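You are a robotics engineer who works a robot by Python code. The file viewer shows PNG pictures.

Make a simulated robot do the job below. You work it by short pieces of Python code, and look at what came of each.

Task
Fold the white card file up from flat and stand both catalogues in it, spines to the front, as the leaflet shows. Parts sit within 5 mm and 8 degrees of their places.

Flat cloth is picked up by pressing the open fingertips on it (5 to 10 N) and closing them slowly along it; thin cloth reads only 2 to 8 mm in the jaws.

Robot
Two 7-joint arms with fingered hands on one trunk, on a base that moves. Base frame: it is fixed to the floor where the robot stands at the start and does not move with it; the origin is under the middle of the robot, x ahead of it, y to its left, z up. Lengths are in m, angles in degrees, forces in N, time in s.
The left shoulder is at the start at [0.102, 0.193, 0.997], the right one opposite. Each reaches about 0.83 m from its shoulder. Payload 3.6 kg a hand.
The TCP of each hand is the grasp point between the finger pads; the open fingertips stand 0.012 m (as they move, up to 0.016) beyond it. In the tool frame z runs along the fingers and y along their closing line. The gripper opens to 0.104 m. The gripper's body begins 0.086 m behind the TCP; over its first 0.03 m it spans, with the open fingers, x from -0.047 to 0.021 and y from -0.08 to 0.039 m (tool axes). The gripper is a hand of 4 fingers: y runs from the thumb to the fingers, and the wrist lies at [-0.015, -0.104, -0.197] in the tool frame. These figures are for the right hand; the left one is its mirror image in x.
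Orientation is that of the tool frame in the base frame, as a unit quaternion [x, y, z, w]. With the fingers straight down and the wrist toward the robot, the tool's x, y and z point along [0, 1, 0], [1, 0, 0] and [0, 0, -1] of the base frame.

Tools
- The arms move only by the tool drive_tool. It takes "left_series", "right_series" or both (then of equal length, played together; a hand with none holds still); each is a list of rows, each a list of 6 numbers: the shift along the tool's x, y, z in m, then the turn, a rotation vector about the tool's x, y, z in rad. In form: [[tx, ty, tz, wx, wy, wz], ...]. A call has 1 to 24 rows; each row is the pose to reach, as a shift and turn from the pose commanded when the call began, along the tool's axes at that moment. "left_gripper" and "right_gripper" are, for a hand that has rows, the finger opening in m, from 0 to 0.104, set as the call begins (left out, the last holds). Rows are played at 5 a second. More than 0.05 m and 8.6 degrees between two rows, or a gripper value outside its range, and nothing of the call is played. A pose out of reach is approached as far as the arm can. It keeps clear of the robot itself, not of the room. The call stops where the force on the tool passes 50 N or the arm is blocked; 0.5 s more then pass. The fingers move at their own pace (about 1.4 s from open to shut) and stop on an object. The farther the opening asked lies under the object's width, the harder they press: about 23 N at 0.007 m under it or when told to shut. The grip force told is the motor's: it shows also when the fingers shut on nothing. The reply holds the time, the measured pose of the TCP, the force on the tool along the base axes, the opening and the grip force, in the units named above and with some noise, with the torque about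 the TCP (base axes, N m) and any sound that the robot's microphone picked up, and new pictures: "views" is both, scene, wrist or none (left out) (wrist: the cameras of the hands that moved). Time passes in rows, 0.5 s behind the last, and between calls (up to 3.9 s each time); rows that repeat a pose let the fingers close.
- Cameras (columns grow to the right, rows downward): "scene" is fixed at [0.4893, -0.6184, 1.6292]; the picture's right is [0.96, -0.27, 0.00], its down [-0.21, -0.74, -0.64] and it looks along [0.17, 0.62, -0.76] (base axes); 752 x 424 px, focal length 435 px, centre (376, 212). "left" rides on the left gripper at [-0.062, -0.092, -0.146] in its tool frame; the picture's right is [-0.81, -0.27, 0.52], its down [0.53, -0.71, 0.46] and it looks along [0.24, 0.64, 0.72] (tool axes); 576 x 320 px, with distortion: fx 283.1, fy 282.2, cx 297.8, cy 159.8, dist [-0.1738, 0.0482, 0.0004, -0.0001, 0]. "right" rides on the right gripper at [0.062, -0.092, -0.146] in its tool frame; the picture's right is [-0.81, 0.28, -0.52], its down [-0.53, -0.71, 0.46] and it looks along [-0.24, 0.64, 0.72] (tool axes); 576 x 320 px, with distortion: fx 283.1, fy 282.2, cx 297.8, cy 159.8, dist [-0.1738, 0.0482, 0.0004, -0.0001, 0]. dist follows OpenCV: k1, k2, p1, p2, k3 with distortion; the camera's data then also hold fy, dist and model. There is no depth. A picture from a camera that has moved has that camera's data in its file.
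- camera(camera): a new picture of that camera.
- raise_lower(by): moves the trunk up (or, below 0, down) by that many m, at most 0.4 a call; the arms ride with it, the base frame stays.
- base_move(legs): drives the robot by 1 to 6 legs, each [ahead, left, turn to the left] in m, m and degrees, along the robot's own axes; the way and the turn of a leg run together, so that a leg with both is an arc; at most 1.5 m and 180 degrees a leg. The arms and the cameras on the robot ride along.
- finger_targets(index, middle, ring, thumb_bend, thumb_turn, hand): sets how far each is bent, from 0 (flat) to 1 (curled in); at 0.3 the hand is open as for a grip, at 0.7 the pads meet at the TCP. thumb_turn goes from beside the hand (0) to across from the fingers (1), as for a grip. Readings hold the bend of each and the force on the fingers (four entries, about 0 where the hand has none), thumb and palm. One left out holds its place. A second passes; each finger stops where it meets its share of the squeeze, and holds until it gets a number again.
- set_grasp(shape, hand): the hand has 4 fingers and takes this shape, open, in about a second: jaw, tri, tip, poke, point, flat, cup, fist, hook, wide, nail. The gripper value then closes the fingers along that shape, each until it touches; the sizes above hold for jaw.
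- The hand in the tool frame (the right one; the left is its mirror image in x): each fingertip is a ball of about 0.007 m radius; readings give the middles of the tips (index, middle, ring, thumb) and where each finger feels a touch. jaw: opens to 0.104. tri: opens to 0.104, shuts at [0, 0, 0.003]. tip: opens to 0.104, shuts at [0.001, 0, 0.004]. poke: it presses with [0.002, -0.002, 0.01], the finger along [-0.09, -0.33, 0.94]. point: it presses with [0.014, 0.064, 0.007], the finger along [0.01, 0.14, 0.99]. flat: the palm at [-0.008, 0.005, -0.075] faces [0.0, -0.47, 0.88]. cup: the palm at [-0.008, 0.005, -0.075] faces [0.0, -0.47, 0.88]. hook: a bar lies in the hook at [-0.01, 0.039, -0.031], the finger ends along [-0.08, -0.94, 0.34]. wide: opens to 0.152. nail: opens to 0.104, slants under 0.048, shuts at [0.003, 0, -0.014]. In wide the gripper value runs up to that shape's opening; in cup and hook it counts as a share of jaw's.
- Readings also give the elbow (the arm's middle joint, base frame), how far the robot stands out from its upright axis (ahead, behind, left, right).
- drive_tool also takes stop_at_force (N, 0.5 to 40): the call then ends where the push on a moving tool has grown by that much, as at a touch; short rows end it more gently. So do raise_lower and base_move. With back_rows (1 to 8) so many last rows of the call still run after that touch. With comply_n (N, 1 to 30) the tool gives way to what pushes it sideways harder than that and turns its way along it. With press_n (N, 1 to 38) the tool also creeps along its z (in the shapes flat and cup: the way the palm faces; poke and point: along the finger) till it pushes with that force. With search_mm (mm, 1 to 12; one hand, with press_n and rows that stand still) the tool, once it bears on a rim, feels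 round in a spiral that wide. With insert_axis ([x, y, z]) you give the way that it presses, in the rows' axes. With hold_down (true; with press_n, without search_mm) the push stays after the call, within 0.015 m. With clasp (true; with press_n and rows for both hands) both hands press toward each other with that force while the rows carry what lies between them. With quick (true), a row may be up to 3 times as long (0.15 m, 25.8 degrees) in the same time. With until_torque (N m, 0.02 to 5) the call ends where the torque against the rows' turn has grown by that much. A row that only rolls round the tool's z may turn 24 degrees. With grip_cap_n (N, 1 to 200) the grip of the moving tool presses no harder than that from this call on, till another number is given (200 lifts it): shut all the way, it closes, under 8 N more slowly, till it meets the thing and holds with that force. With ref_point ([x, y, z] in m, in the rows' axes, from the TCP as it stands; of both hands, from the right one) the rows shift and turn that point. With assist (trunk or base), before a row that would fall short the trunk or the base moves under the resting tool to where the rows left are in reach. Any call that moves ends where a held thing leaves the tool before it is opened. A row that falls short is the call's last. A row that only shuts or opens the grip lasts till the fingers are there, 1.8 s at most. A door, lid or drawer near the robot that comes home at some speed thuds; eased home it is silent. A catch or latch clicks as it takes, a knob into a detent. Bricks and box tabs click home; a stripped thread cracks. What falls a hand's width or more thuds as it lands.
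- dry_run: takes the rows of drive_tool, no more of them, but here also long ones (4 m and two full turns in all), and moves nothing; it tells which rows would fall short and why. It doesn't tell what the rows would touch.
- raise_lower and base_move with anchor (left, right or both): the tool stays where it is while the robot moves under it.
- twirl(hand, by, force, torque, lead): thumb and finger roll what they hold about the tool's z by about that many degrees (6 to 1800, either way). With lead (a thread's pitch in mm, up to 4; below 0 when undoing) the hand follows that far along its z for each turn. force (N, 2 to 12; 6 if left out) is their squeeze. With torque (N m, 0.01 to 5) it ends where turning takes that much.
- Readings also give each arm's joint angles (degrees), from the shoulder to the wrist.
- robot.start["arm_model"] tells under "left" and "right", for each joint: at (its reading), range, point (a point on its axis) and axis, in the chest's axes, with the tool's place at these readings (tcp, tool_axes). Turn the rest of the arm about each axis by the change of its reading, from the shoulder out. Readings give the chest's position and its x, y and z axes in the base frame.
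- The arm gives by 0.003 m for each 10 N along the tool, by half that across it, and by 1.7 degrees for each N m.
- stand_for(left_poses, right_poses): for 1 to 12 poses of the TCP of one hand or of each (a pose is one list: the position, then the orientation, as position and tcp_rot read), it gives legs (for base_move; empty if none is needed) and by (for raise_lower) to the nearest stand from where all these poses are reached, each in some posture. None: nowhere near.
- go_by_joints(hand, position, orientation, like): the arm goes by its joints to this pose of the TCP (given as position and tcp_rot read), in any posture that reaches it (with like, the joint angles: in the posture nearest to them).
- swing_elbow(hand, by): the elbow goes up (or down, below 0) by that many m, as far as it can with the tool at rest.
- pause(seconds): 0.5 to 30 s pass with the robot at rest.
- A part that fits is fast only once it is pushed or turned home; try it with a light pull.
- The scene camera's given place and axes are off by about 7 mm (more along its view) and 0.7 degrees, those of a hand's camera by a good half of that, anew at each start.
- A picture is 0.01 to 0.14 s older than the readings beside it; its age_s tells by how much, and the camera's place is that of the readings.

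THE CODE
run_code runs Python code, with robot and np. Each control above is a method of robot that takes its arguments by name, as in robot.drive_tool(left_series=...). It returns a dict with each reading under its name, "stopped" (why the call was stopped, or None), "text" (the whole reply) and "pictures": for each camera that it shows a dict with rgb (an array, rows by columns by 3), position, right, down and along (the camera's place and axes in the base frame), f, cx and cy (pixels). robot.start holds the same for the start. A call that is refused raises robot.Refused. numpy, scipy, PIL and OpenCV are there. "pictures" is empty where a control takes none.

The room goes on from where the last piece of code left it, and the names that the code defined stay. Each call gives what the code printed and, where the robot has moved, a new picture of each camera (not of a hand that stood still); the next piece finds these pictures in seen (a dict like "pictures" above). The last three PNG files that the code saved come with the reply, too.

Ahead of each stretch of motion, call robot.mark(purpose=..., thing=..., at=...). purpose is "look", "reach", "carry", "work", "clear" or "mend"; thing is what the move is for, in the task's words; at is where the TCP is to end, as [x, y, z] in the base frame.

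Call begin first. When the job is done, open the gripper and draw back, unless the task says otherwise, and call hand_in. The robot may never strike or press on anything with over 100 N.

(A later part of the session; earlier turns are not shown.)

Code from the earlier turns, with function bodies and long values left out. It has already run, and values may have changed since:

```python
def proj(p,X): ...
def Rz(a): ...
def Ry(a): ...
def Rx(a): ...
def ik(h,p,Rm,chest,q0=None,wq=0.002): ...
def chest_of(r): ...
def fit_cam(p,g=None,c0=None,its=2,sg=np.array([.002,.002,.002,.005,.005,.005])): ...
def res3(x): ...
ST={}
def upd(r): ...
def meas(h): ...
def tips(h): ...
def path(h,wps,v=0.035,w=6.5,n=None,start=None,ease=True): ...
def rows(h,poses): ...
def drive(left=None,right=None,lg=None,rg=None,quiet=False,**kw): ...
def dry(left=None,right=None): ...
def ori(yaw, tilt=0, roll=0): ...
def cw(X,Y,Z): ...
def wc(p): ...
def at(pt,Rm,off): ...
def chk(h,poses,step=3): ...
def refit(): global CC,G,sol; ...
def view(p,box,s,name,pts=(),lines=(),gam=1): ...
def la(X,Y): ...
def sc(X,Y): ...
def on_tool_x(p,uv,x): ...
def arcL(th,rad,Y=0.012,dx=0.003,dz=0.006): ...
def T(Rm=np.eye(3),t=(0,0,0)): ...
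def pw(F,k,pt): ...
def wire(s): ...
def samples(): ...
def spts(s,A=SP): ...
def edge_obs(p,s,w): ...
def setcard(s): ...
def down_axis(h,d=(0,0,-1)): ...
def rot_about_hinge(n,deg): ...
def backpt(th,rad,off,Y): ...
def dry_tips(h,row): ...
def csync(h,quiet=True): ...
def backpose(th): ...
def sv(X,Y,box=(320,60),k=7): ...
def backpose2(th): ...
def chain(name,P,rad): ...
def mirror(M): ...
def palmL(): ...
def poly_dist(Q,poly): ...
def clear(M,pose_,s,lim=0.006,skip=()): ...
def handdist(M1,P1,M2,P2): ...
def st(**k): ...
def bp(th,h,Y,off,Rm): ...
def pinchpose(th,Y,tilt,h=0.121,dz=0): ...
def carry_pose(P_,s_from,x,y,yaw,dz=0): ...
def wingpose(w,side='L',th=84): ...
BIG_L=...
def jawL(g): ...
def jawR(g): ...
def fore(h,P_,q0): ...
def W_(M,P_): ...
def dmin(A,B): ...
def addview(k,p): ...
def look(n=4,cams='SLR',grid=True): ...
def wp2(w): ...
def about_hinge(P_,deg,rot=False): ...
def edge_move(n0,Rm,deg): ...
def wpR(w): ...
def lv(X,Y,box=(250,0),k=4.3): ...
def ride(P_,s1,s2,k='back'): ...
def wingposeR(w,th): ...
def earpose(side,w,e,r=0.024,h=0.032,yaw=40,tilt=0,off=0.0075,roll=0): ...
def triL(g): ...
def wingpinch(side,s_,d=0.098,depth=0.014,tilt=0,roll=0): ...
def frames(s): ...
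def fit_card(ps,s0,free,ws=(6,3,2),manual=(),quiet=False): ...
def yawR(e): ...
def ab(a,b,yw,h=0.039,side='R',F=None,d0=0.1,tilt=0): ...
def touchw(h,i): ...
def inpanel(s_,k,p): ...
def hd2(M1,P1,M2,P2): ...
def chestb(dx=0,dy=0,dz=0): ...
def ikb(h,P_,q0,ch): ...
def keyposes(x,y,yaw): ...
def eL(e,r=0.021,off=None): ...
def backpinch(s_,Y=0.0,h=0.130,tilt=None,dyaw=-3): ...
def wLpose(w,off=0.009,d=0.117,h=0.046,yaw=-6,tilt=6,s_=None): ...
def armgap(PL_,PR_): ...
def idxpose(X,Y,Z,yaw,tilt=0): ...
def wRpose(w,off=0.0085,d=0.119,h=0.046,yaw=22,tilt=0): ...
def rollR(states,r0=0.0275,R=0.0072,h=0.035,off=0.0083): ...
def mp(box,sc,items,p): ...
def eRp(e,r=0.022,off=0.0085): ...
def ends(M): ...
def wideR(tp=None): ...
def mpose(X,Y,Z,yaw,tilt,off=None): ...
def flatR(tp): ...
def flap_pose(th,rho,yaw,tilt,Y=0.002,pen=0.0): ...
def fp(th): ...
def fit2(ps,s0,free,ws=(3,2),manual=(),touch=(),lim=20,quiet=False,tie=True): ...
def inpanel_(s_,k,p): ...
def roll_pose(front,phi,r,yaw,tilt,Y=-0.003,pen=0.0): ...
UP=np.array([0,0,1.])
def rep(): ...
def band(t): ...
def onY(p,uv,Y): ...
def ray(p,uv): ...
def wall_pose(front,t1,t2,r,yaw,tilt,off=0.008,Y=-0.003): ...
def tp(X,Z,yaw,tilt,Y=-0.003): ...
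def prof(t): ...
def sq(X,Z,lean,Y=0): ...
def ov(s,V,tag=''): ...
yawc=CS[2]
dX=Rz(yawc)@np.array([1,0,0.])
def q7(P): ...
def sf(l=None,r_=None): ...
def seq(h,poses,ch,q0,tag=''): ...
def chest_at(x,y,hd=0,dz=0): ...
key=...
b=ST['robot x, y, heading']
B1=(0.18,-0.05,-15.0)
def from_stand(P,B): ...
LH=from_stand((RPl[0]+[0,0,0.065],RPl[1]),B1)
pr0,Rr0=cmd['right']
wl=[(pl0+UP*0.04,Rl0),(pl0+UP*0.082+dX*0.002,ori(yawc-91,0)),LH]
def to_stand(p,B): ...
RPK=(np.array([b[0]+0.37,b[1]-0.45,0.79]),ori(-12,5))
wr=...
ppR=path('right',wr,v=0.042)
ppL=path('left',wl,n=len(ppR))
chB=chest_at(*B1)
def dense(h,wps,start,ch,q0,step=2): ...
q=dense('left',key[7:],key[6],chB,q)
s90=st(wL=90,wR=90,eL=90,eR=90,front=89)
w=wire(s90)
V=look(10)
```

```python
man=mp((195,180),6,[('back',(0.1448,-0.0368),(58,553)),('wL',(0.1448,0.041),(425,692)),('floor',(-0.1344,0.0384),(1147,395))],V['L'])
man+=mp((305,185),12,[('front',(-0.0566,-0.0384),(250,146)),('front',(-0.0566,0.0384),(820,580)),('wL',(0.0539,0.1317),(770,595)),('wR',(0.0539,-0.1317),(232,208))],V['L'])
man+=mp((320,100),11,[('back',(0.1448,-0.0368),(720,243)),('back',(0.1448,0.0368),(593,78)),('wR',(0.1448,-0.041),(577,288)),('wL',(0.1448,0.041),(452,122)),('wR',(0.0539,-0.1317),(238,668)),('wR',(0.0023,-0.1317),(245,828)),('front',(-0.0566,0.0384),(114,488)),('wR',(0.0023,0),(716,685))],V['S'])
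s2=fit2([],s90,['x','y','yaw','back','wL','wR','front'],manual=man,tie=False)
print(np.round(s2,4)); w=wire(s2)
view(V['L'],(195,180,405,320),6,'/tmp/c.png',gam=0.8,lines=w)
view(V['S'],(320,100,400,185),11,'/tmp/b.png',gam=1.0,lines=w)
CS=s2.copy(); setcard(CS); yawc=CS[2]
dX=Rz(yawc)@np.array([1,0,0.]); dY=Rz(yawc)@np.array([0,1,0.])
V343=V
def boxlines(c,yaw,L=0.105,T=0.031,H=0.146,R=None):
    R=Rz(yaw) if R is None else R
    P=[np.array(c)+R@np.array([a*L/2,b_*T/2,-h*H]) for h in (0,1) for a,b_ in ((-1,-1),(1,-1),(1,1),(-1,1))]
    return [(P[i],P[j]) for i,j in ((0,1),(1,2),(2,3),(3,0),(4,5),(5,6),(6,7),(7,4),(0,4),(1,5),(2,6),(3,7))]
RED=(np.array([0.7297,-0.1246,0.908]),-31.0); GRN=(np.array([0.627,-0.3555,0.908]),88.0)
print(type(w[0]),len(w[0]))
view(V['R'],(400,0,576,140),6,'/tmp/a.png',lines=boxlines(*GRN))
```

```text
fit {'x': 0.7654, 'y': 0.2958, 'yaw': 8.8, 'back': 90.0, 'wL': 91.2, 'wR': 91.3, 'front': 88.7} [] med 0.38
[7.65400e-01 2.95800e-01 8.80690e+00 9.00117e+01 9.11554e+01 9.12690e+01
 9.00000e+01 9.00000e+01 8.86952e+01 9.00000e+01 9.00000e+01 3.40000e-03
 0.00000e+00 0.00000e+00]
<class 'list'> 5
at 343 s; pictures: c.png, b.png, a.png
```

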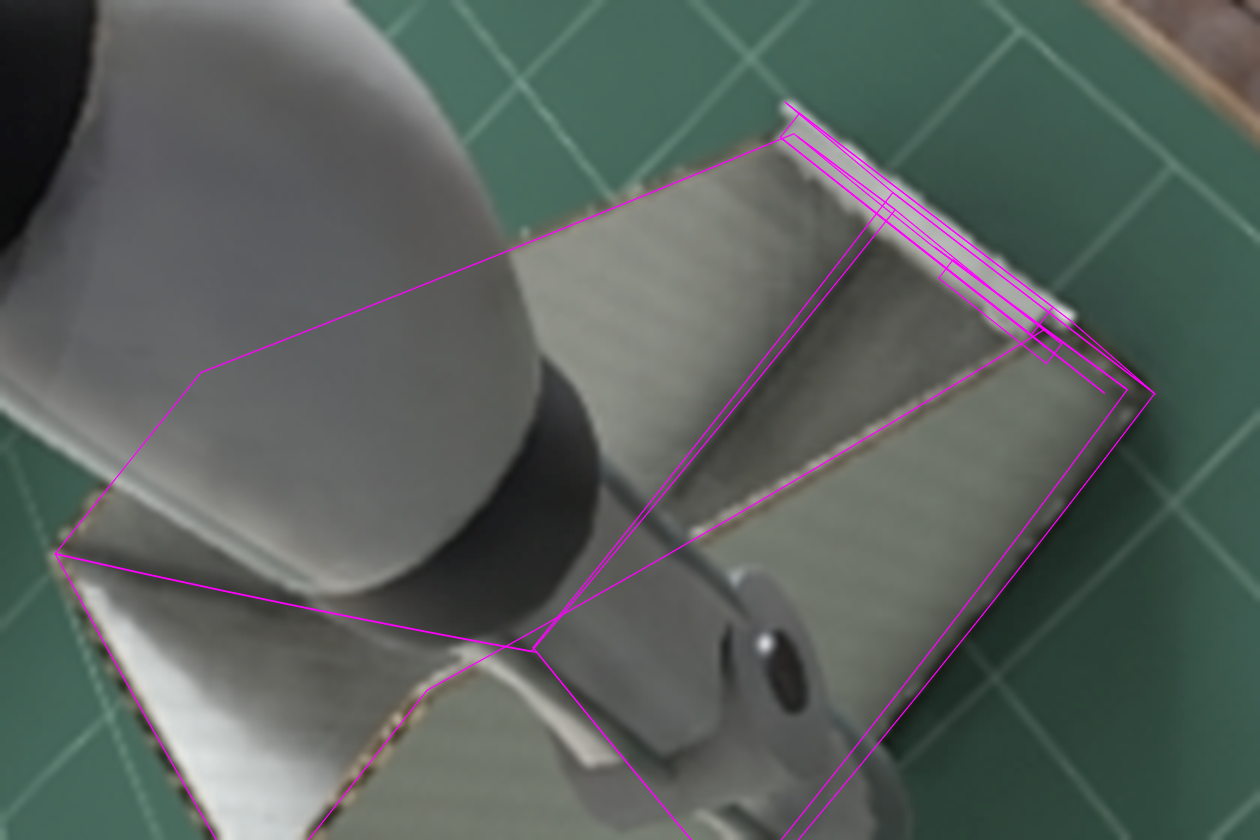

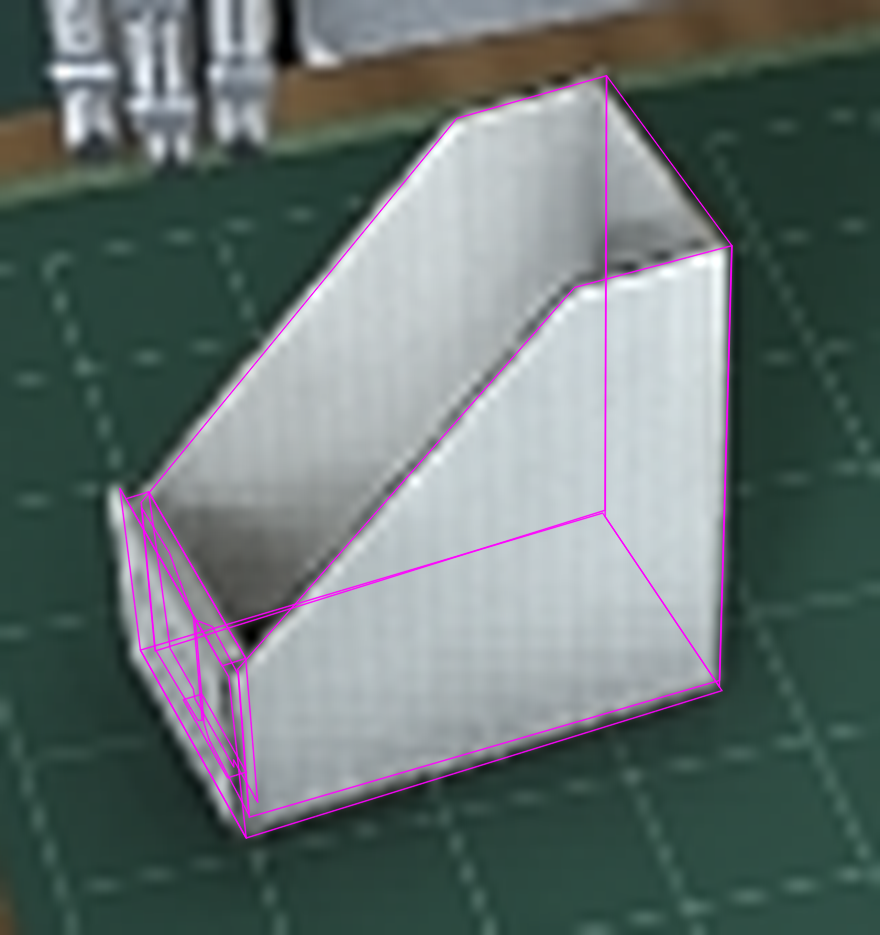

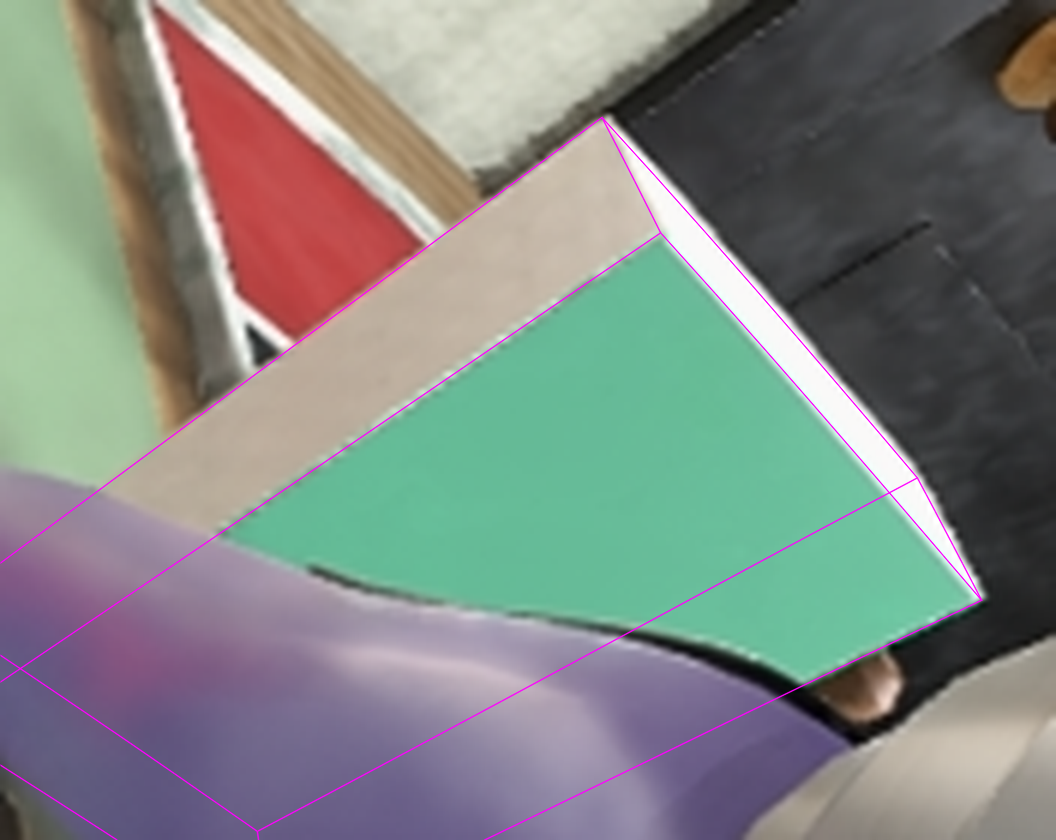

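```python
robot.mark(purpose='reach',thing='red catalogue',at=[0.73,-0.125,0.962])
r=robot.base_move(legs=[[0.112,-0.302,-15.0]]); upd(r)
print(r['stopped'], ST['robot x, y, heading'], ST['left_position'], ST['right_position'], [l for l in r['text'].split('\n') if 'heard' in l or 'bump' in l])
csync('left',quiet=False); csync('right',quiet=False)
V=look(8)
view(V['L'],(0,0,576,320),2.2,'/tmp/c.png',gam=0.9,lines=boxlines(*RED)+boxlines(*GRN))
view(V['S'],(370,150,480,300),7,'/tmp/b.png',lines=boxlines(*RED),pts=list(tips('left')))
```

```text
None [0.1685, -0.0486, -14.3] [0.7135, -0.1164, 0.9634] [0.4125, -0.5769, 0.7891] []
left cmd-meas mm [ 0.6  0.4 -1.5] deg [-0.07  0.07  0.02]
right cmd-meas mm [-1.4  0.4  0.1] deg [-0.07 -0.06  0.  ]
at 347 s; pictures: scene, right, left, c.png, b.png
```

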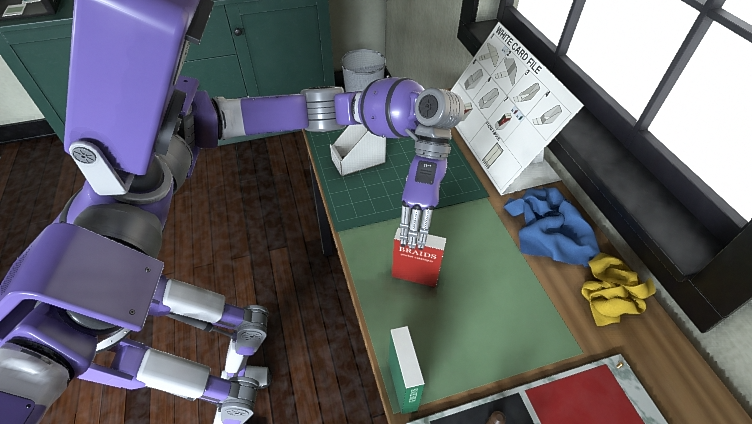

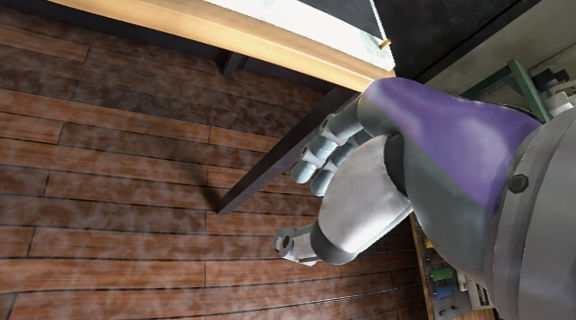

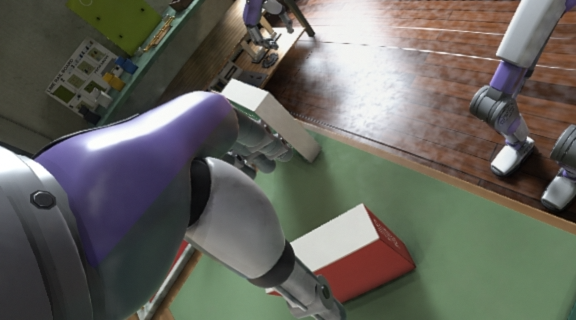

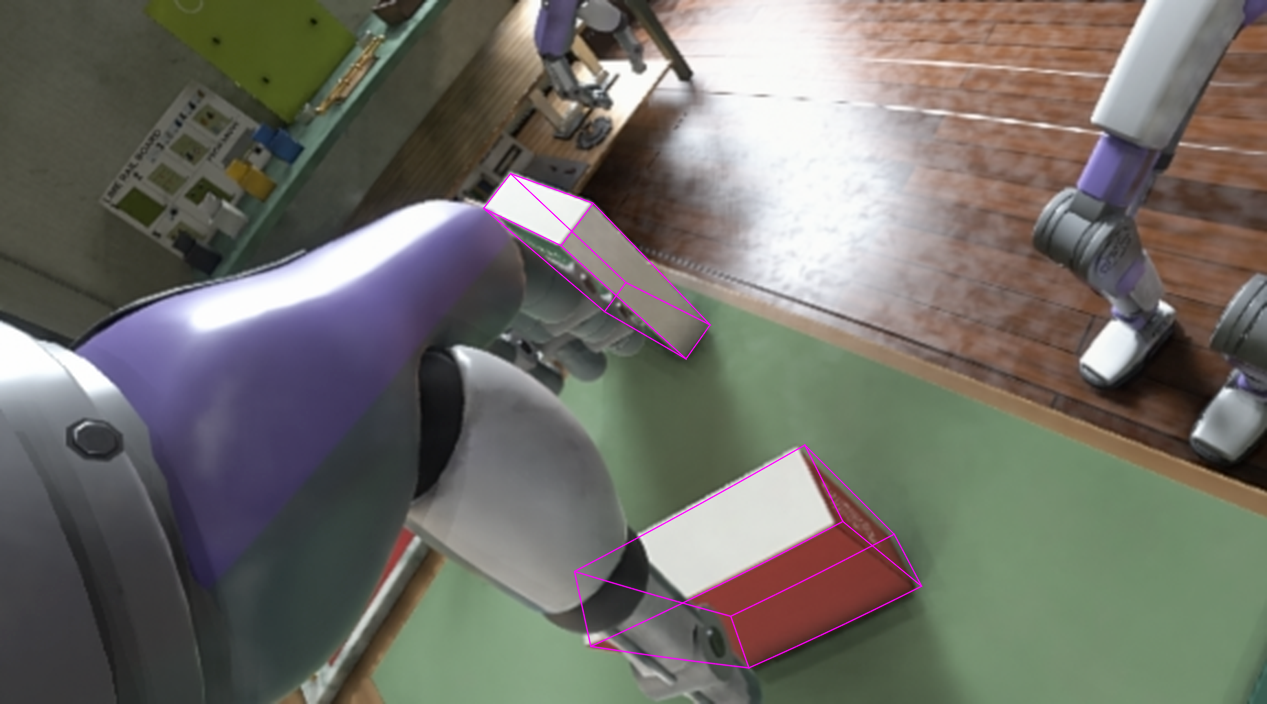

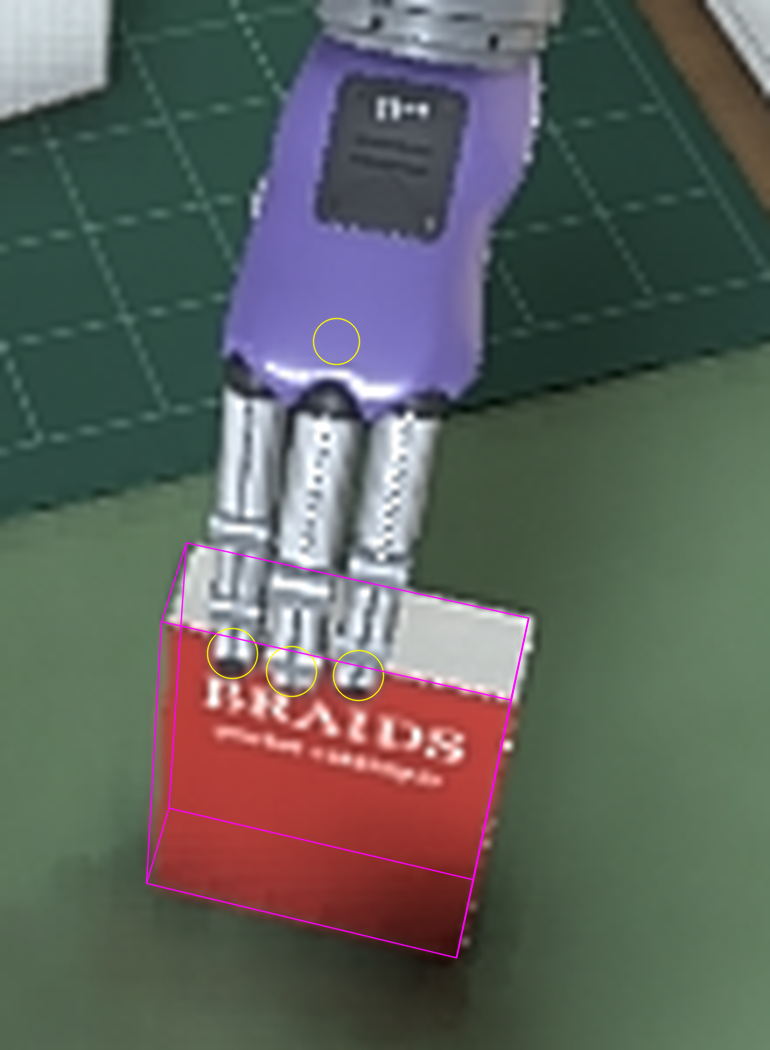

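```python
view(V['L'],(255,190,430,315),7,'/tmp/c.png',gam=0.9)
view(V['L'],(210,70,335,170),9,'/tmp/a.png',gam=0.9)
view(V['S'],(380,215,460,295),11,'/tmp/b.png')
```

```text
at 347 s; pictures: c.png, a.png, b.png
```

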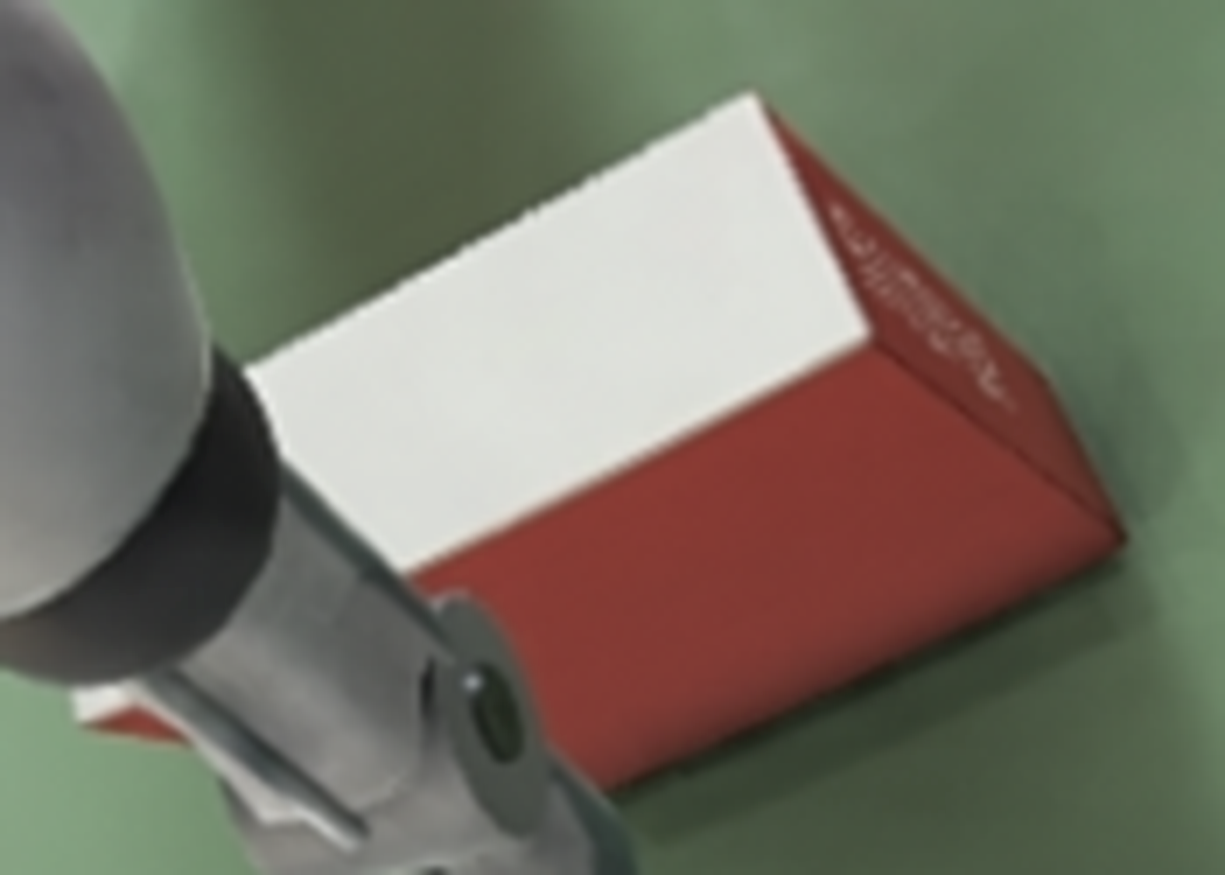

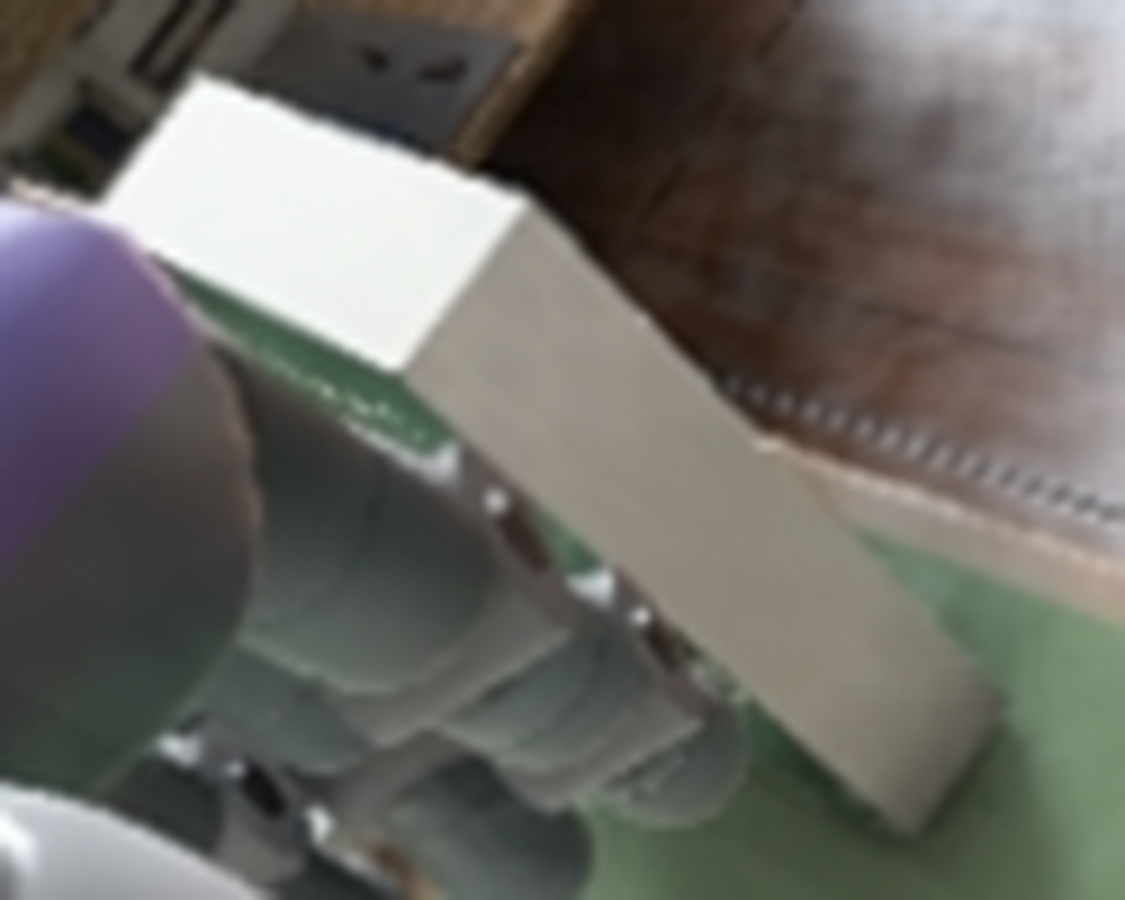

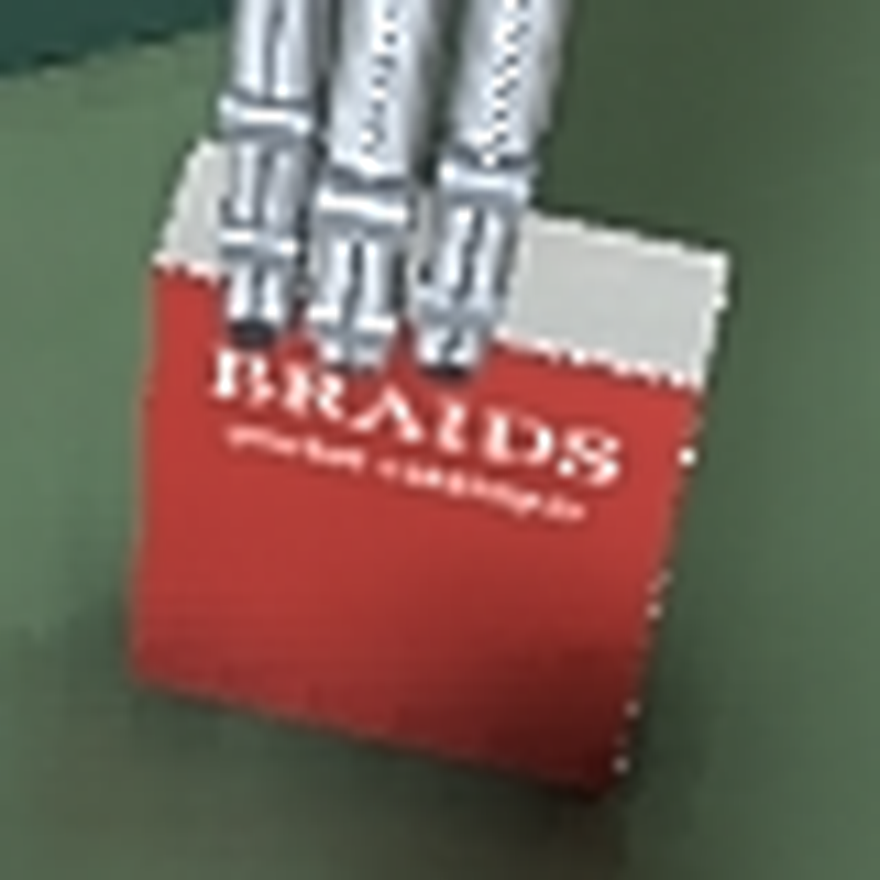

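```python
from scipy.optimize import least_squares
def bobs(p,box,sc,items): return [(p,c,(box[0]+u/sc-0.5,box[1]+v/sc-0.5)) for c,(u,v) in items]
print(mp((100,100),10,[('floor',(0,0),(0,0))],V['S'])[0][1:] if True else '')
def bR(b): return Rz(b[3])@Ry(b[4])@Rx(b[5])
def bpt(b,c): return b[:3]+bR(b)@np.array([c[0]*b[6]/2,c[1]*b[7]/2,-c[2]*b[8]])
def blines(b): return boxlines(b[:3],0,b[6],b[7],b[8],R=bR(b))
def fitbox(obs,b0,free,zbot=None,quiet=False):
    b0=np.array(b0,float); sc=np.array([1e-3]*3+[1]*3+[1e-3]*3)
    def mk(x):
        b=b0.copy(); b[free]+=x*sc[free]
        if zbot is not None: b[2]=zbot+b[8]
        return b
    def f(x):
        b=mk(x); return np.concatenate([np.ravel(proj(p,bpt(b,c)))[:2]-uv for p,c,uv in obs]+[x*0.01])
    o=least_squares(f,np.zeros(len(free)),loss='soft_l1',f_scale=0.7); b=mk(o.x)
    if not quiet: print('box',b[:3].round(4),b[3:6].round(2),(b[6:]*1000).round(1),'res',np.round(f(o.x)[:2*len(obs)],1))
    return b
oR=bobs(V['L'],(255,190),7,[((-1,-1,0),(755,92)),((-1,1,0),(872,338)),((1,1,0),(78,722)),((-1,1,1),(1127,540)),((-1,-1,1),(1045,378))])
oS=bobs(V['S'],(380,215),11,[((-1,1,0),(198,142)),((-1,-1,0),(155,262)),((1,1,0),(730,258)),((1,-1,0),(703,388)),((-1,-1,1),(132,678)),((1,-1,1),(612,802))])
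b0=[0.7297,-0.1246,0.908,-31,0,0,0.105,0.031,0.146]
bRed=fitbox(oR+oS,b0,[0,1,3,6,7,8],zbot=0.762)
bRedL=fitbox(oR,b0,[0,1,3,6,7,8],zbot=0.762)
oG=bobs(V['L'],(210,70),9,[((1,1,0),(525,195)),((1,-1,0),(402,372)),((-1,1,0),(200,72)),((1,1,1),(1005,705)),((1,-1,1),(905,838))])
oG+=bobs(V343['R'],(400,0),6,[((1,1,0),(660,235)),((1,-1,0),(605,117)),((-1,1,0),(985,598)),((-1,-1,0),(920,480))])
bGrn=fitbox(oG,[0.627,-0.3555,0.908,88,0,0,0.105,0.031,0.146],[0,1,3,6,7,8],zbot=0.762)
```

```text
('floor', (0, 0), array([100., 100.]))
box [ 0.7308 -0.126   0.9098] [-31.43   0.     0.  ] [103.5  30.8 147.8] res [-0.2  0.  -0.2 -0.3  0.1 -0.1  1.   0.3  0.7 -0.1  0.2 -0.1  0.5  0.2
  0.1  0.3 -0.1  0.1  0.3  0.3  0.3 -0.2]
box [ 0.7313 -0.1272  0.9076] [-31.52   0.     0.  ] [104.7  31.  145.6] res [-0.1  0.3 -0.2 -0.  -0.  -0.   0.4  0.   0.1 -0.5]
box [ 0.6274 -0.3557  0.9083] [87.49  0.    0.  ] [103.5  30.7 146.3] res [ 0.7  1.4 -0.3  0.7  0.2  1.2  0.7 -0.1  0.9  0.3  1.  -0.2  0.7  0.6
 -0.1  0.3  0.2 -0.1]
at 347 s; pictures: none, as the robot has not moved
```

```python
def bobs(p,box,sc,items): return [(p,c,(box[0]+u/sc,box[1]+v/sc)) for c,(u,v) in items]
fix=lambda o:[(p,c,(uv[0]+0.5,uv[1]+0.5)) for p,c,uv in o]
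bRed=fitbox(fix(oR+oS),b0,[0,1,3,6,7,8],zbot=0.762)
bRedL=fitbox(fix(oR),b0,[0,1,3,6,7,8],zbot=0.762)
bGrn=fitbox(fix(oG),[0.627,-0.3555,0.908,88,0,0,0.105,0.031,0.146],[0,1,3,6,7,8],zbot=0.762)
c=bRedL[:3].copy(); c[2]=0.908; yb=-31.5
GR=(c+Rz(yb)@np.array([-0.010,0,-0.0095]),ori(yb-90))
pp=path('left',[(GR[0]+[0,0,0.030],GR[1]),GR],v=0.018)
print(len(pp)); chk('left',pp,3); dry(left=pp)
robot.mark(purpose='reach',thing='red catalogue',at=GR[0].round(4).tolist())
r=robot.set_grasp(shape='tri',hand='left'); upd(r)
r=drive(left=pp,lg=0.056); rep()
print(ST['left_fingertips'])
V=look(4,grid=False)
view(V['L'],(150,80,480,320),3.5,'/tmp/c.png',gam=0.9,lines=blines(bRedL))
```

```text
box [ 0.7313 -0.1262  0.9083] [-31.49   0.     0.  ] [104.2  30.9 146.3] res [-0.2  0.3 -0.3  0.  -0.1  0.   0.5  0.   0.1 -0.5 -0.2 -0.2  0.1  0.1
 -0.1  0.3 -0.3  0.2 -0.1 -0.2  0.2 -0.6]
box [ 0.7313 -0.1263  0.9082] [-31.49   0.     0.  ] [104.2  30.9 146.2] res [-0.1  0.3 -0.2 -0.  -0.  -0.   0.4 -0.   0.1 -0.5]
box [ 0.6269 -0.3558  0.9082] [87.22  0.    0.  ] [103.8  30.9 146.2] res [ 0.4  0.7 -0.7  0.2 -0.1  0.3  0.4 -0.7  0.4 -0.2  0.5 -0.6  0.2  0.2
 -0.3  0.4 -0.  -0.1]
5
left 0 [ 0.718 -0.118  0.952] [106.  26. -54.  73. 101. -96. -60.] 0.0 elb [0.59 0.16 1.05] wr [ 0.78 -0.04  1.15]
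left 3 [ 0.723 -0.121  0.91 ] [103.  25. -55.  71.  99. -93. -65.] 0.0 elb [0.59 0.16 1.03] wr [ 0.79 -0.04  1.11]
left 4 [ 0.723 -0.121  0.899] [102.  25. -56.  71.  98. -92. -66.] 0.0 elb [0.59 0.16 1.03] wr [ 0.79 -0.04  1.1 ]
every row is in reach
left fingertips at the last pose, as now bent (base frame): [[0.687, -0.167, 0.896], [0.701, -0.177, 0.895], [0.716, -0.186, 0.899], [0.754, -0.07, 0.898]]
t 349.3 stopped None []
left [0.7217, -0.1184, 0.8995] F [0.4, 0.4, 0.3] gap 0.0525 grip 0.1 ff [0.0, 0.0, 0.0, 0.1, 0.0, 0.0] q [101.4, 25.7, -54.7, 71.5, 98.0, -92.8, -65.2] elb [0.5901, 0.1581, 1.0249]
  err mm [-1.   2.6  1. ] deg 0.3
["left joints allow a turn about the tool's z of: [90.0, -230.0]", 'stops so far: 1, the hardest at 50 N']
FL [0.5 0.3 0.3] FR [ 0.2  0.1 -0.2] ff [0.1, 0.0, 0.0, 0.0, 0.0, 0.0] gap 0.0376
[[-0.4581, -0.8175, 0.018], [-0.4687, -0.8313, 0.0185], [-0.4779, -0.8456, 0.0224], [-0.5046, -0.7934, 0.0244]] [[0.0063, 0.0258, 0.0045], [-0.011, 0.0249, 0.0041], [-0.0281, 0.0251, 0.0003], [-0.0004, -0.0265, 0.0028]]
[]
[[-0.0089, 0.033, 0.0037], [0.0091, 0.0343, 0.0048], [0.0259, -0.0071, -0.0563], [-0.0003, -0.0328, 0.0033]]
at 349 s; pictures: scene, left, c.png
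```

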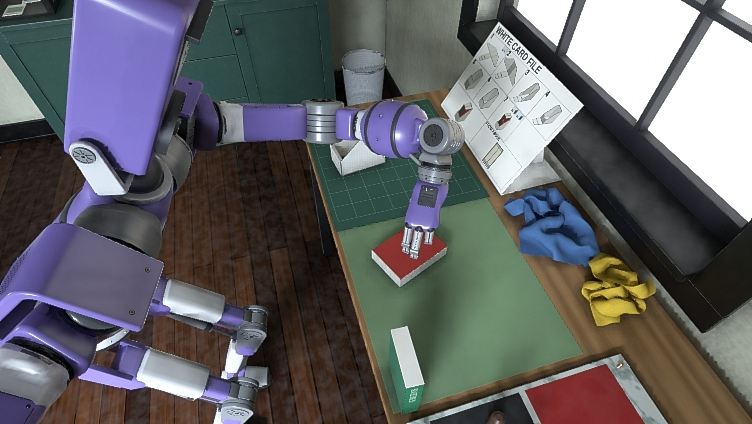

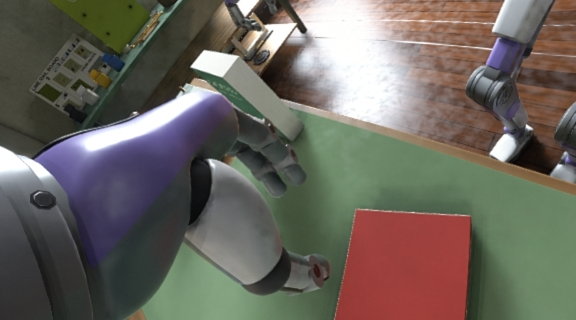

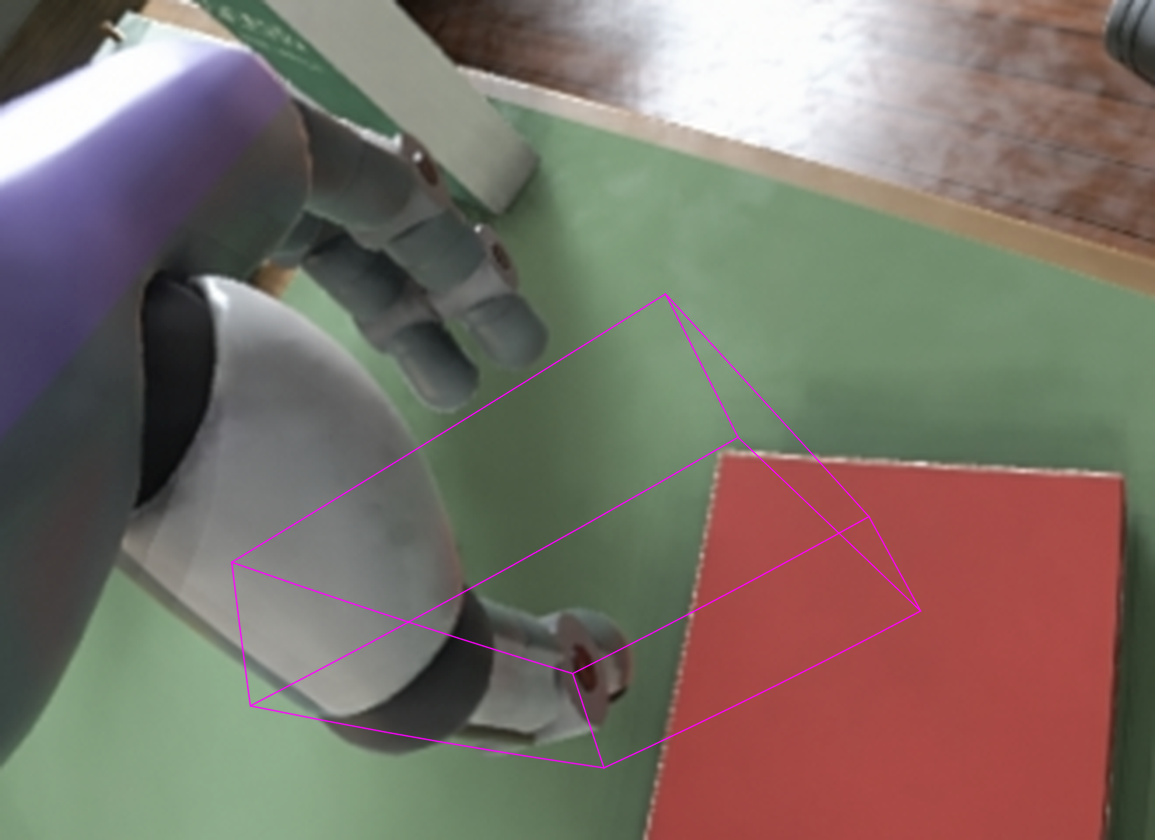

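```python
print({k:v for k,v in ST.items() if 'heard' in k or 'sound' in k or 'fell' in k}); print(r['text'])
V=look(8,grid=False)
view(V['S'],(360,215,460,300),11,'/tmp/b.png')
view(V['L'],(300,180,520,320),5.5,'/tmp/c.png',gam=0.9)
view(V['S'],(310,100,470,424),3.2,'/tmp/a.png',lines=wire(CS)+blines(bGrn)+blines(bRed))
```

```text
{'heard': 'click'}
time_s: 349.3
left_position: [0.7217, -0.1184, 0.8995]
left_tcp_rot: [0.963, -0.27, 0.001, 0.002]
left_ft_force: [0.4, 0.4, 0.3]
left_ft_torque: [0.01, 0.04, 0.01]
left_finger_gap: 0.0525
left_gripper_force: 0.1
left_shape: tri
left_bend: [0.5, 0.49, 0.96, 0.5, 1.0]
left_finger forces: [0.0, 0.0, 0.0, 0.1, 0.0, 0.0]
left_fingertips: [[-0.0089, 0.033, 0.0037], [0.0091, 0.0343, 0.0048], [0.0259, -0.0071, -0.0563], [-0.0003, -0.0328, 0.0033]]
left_joint angles: [101.4, 25.7, -54.7, 71.5, 98.0, -92.8, -65.2]
left_elbow: [0.5901, 0.1581, 1.0249]
right_position: [0.4124, -0.5768, 0.7893]
right_tcp_rot: [0.847, 0.53, -0.025, -0.037]
right_ft_force: [0.2, 0.1, -0.2]
right_ft_torque: [0.03, -0.05, -0.04]
right_finger_gap: 0.0376
right_gripper_force: 0.0
right_shape: jaw
right_bend: [0.56, 0.57, 0.57, 0.55, 1.0]
right_finger forces: [0.1, 0.0, 0.0, 0.0, 0.0, 0.0]
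right_fingertips: [[0.0063, 0.0258, 0.0045], [-0.011, 0.0249, 0.0041], [-0.0281, 0.0251, 0.0003], [-0.0004, -0.0265, 0.0028]]
right_joint angles: [73.3, 106.2, -75.9, 122.1, -130.0, 31.7, -123.9]
right_elbow: [0.0897, -0.5486, 1.1615]
left joints allow a turn about the tool's z of: [90.0, -230.0]
trunk travel left (down, up): [-0.344, 0.192]
robot x, y, heading: [0.1685, -0.0487, -14.3]
stands out: [0.656, 0.275, 0.386, 0.579]
chest position: [0.2279, -0.0659, 1.1229]
chest axes: [[0.823, -0.2055, -0.5296], [0.2422, 0.9702, -0.0001], [0.5138, -0.1282, 0.8483]]
stops so far: 1, the hardest at 50 N
at 349 s; pictures: b.png, c.png, a.png
```

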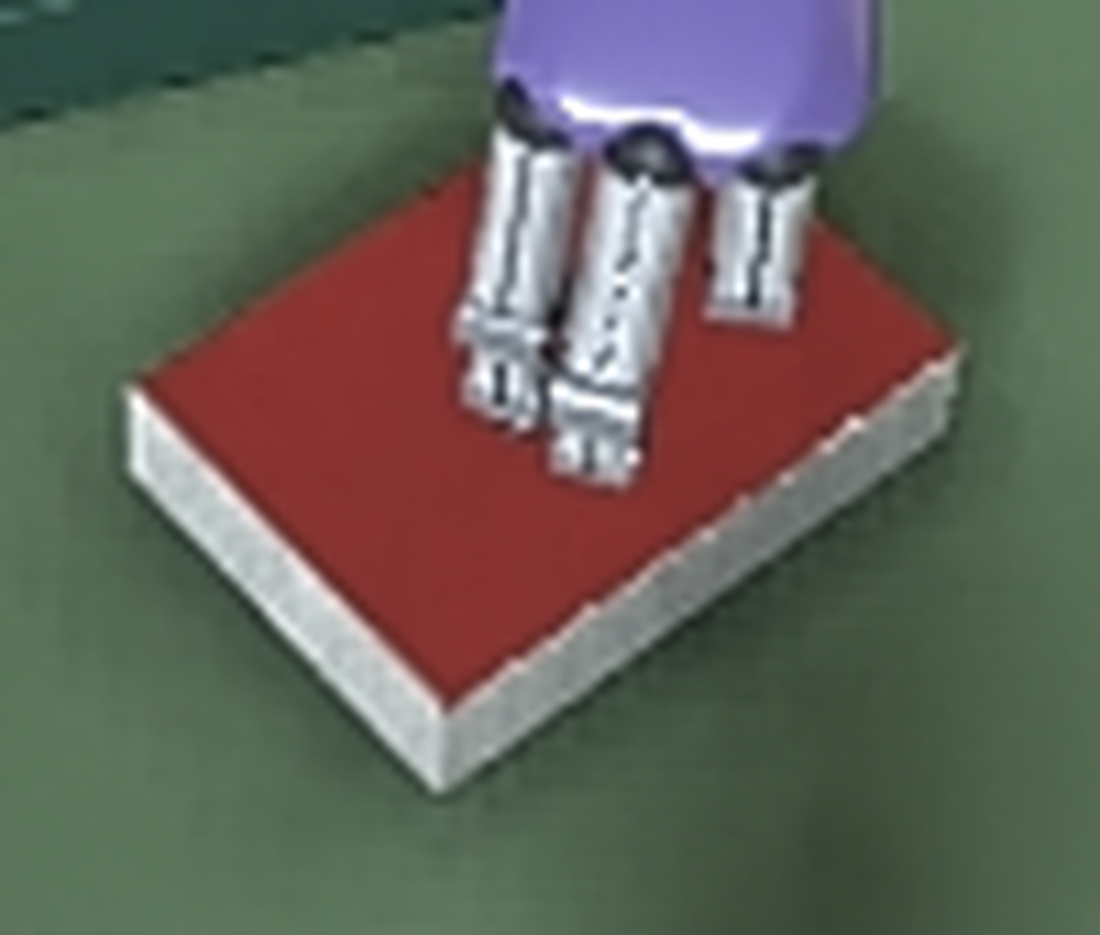

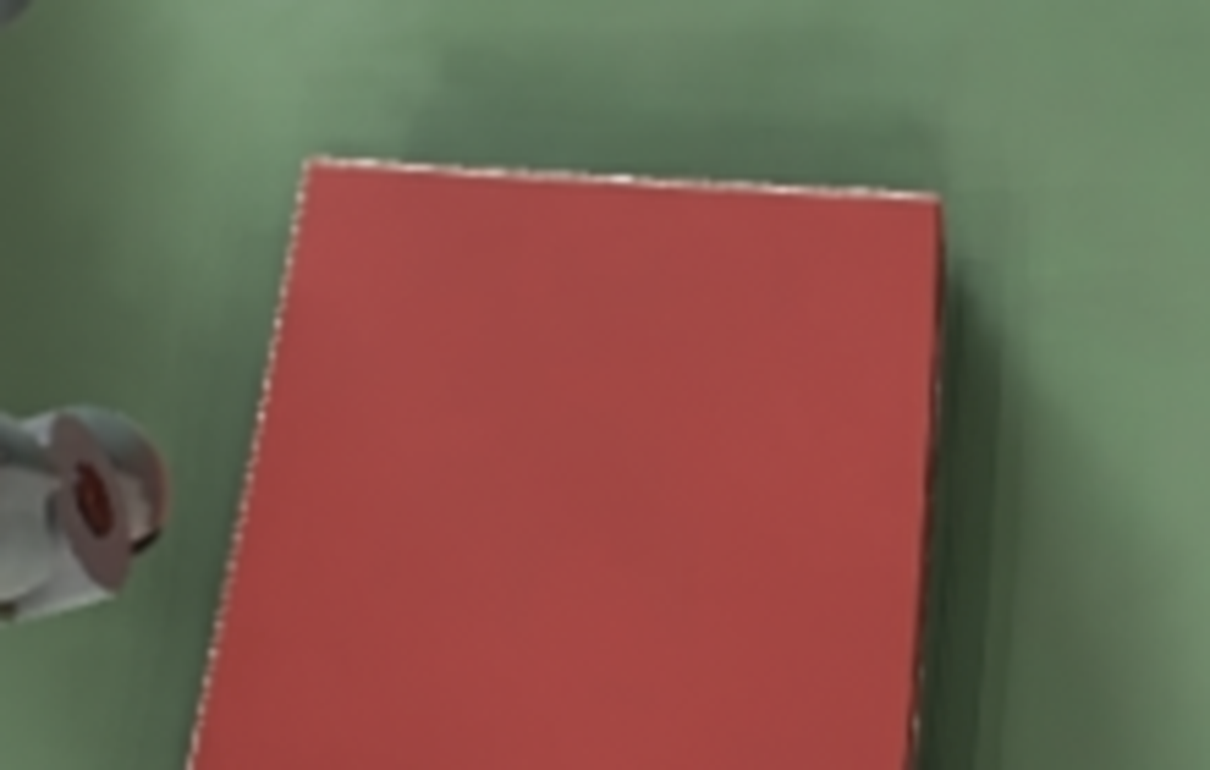

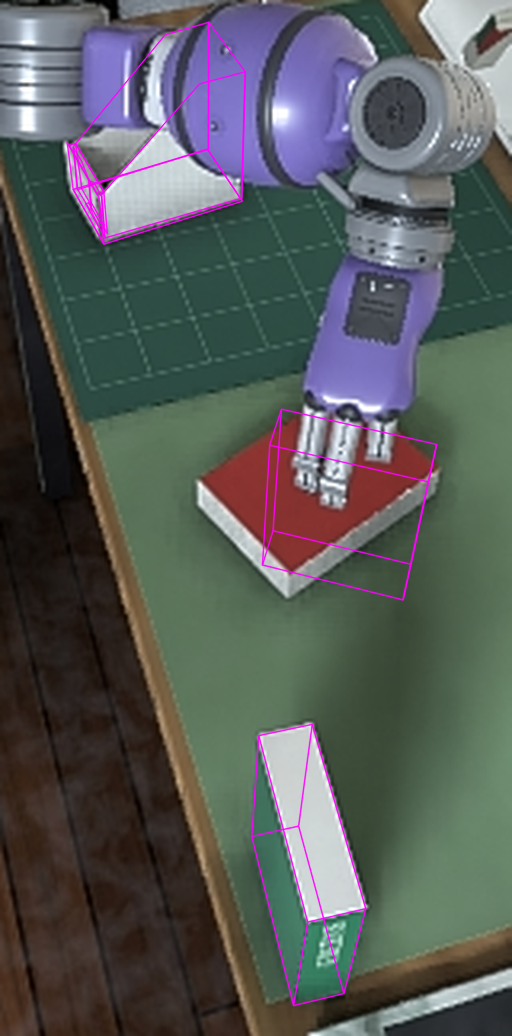

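```python
o1=bobs(V['S'],(360,215),11,[((-1,1,0),(133,388)),((1,1,0),(447,710)),((1,1,1),(962,352)),((1,-1,0),(440,795)),((-1,-1,0),(130,470)),((1,-1,1),(950,425))])
o1+=bobs(V['L'],(300,180),5.5,[((1,1,0),(308,158)),((-1,1,0),(940,198))])
bLie=fitbox(o1,[0.66,-0.08,0.762+0.0155,-70,0,90,0.1042,0.0309,0.1462],[0,1,3])
cen=bLie[:3]-bR(bLie)[:,2]*0.0731; print('centre',cen.round(4),'axes',bR(bLie).round(3))
view(V['S'],(360,215,460,300),11,'/tmp/b.png',lines=blines(bLie))
view(V['L'],(300,180,520,320),5.5,'/tmp/c.png',gam=0.9,lines=blines(bLie))
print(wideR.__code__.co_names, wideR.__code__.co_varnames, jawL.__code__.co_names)
print([(n,np.round(c,3).tolist(),round(float(r_),3)) for n,c,r_ in BIG_L][::6] if len(BIG_L[0])==3 else np.shape(BIG_L))
```

```text
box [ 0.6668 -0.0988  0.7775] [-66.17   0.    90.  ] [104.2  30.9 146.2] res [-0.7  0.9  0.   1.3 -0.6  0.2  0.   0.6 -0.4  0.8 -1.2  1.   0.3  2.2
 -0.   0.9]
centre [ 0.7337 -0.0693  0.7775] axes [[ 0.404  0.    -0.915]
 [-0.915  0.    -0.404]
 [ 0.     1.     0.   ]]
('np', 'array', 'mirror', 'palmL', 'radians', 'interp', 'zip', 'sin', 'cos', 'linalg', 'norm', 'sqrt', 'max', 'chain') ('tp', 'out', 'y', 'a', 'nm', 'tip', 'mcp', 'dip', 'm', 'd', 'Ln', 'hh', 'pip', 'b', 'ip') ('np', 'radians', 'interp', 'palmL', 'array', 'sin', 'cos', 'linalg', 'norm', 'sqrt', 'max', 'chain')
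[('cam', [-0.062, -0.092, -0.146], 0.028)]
at 349 s; pictures: b.png, c.png
```

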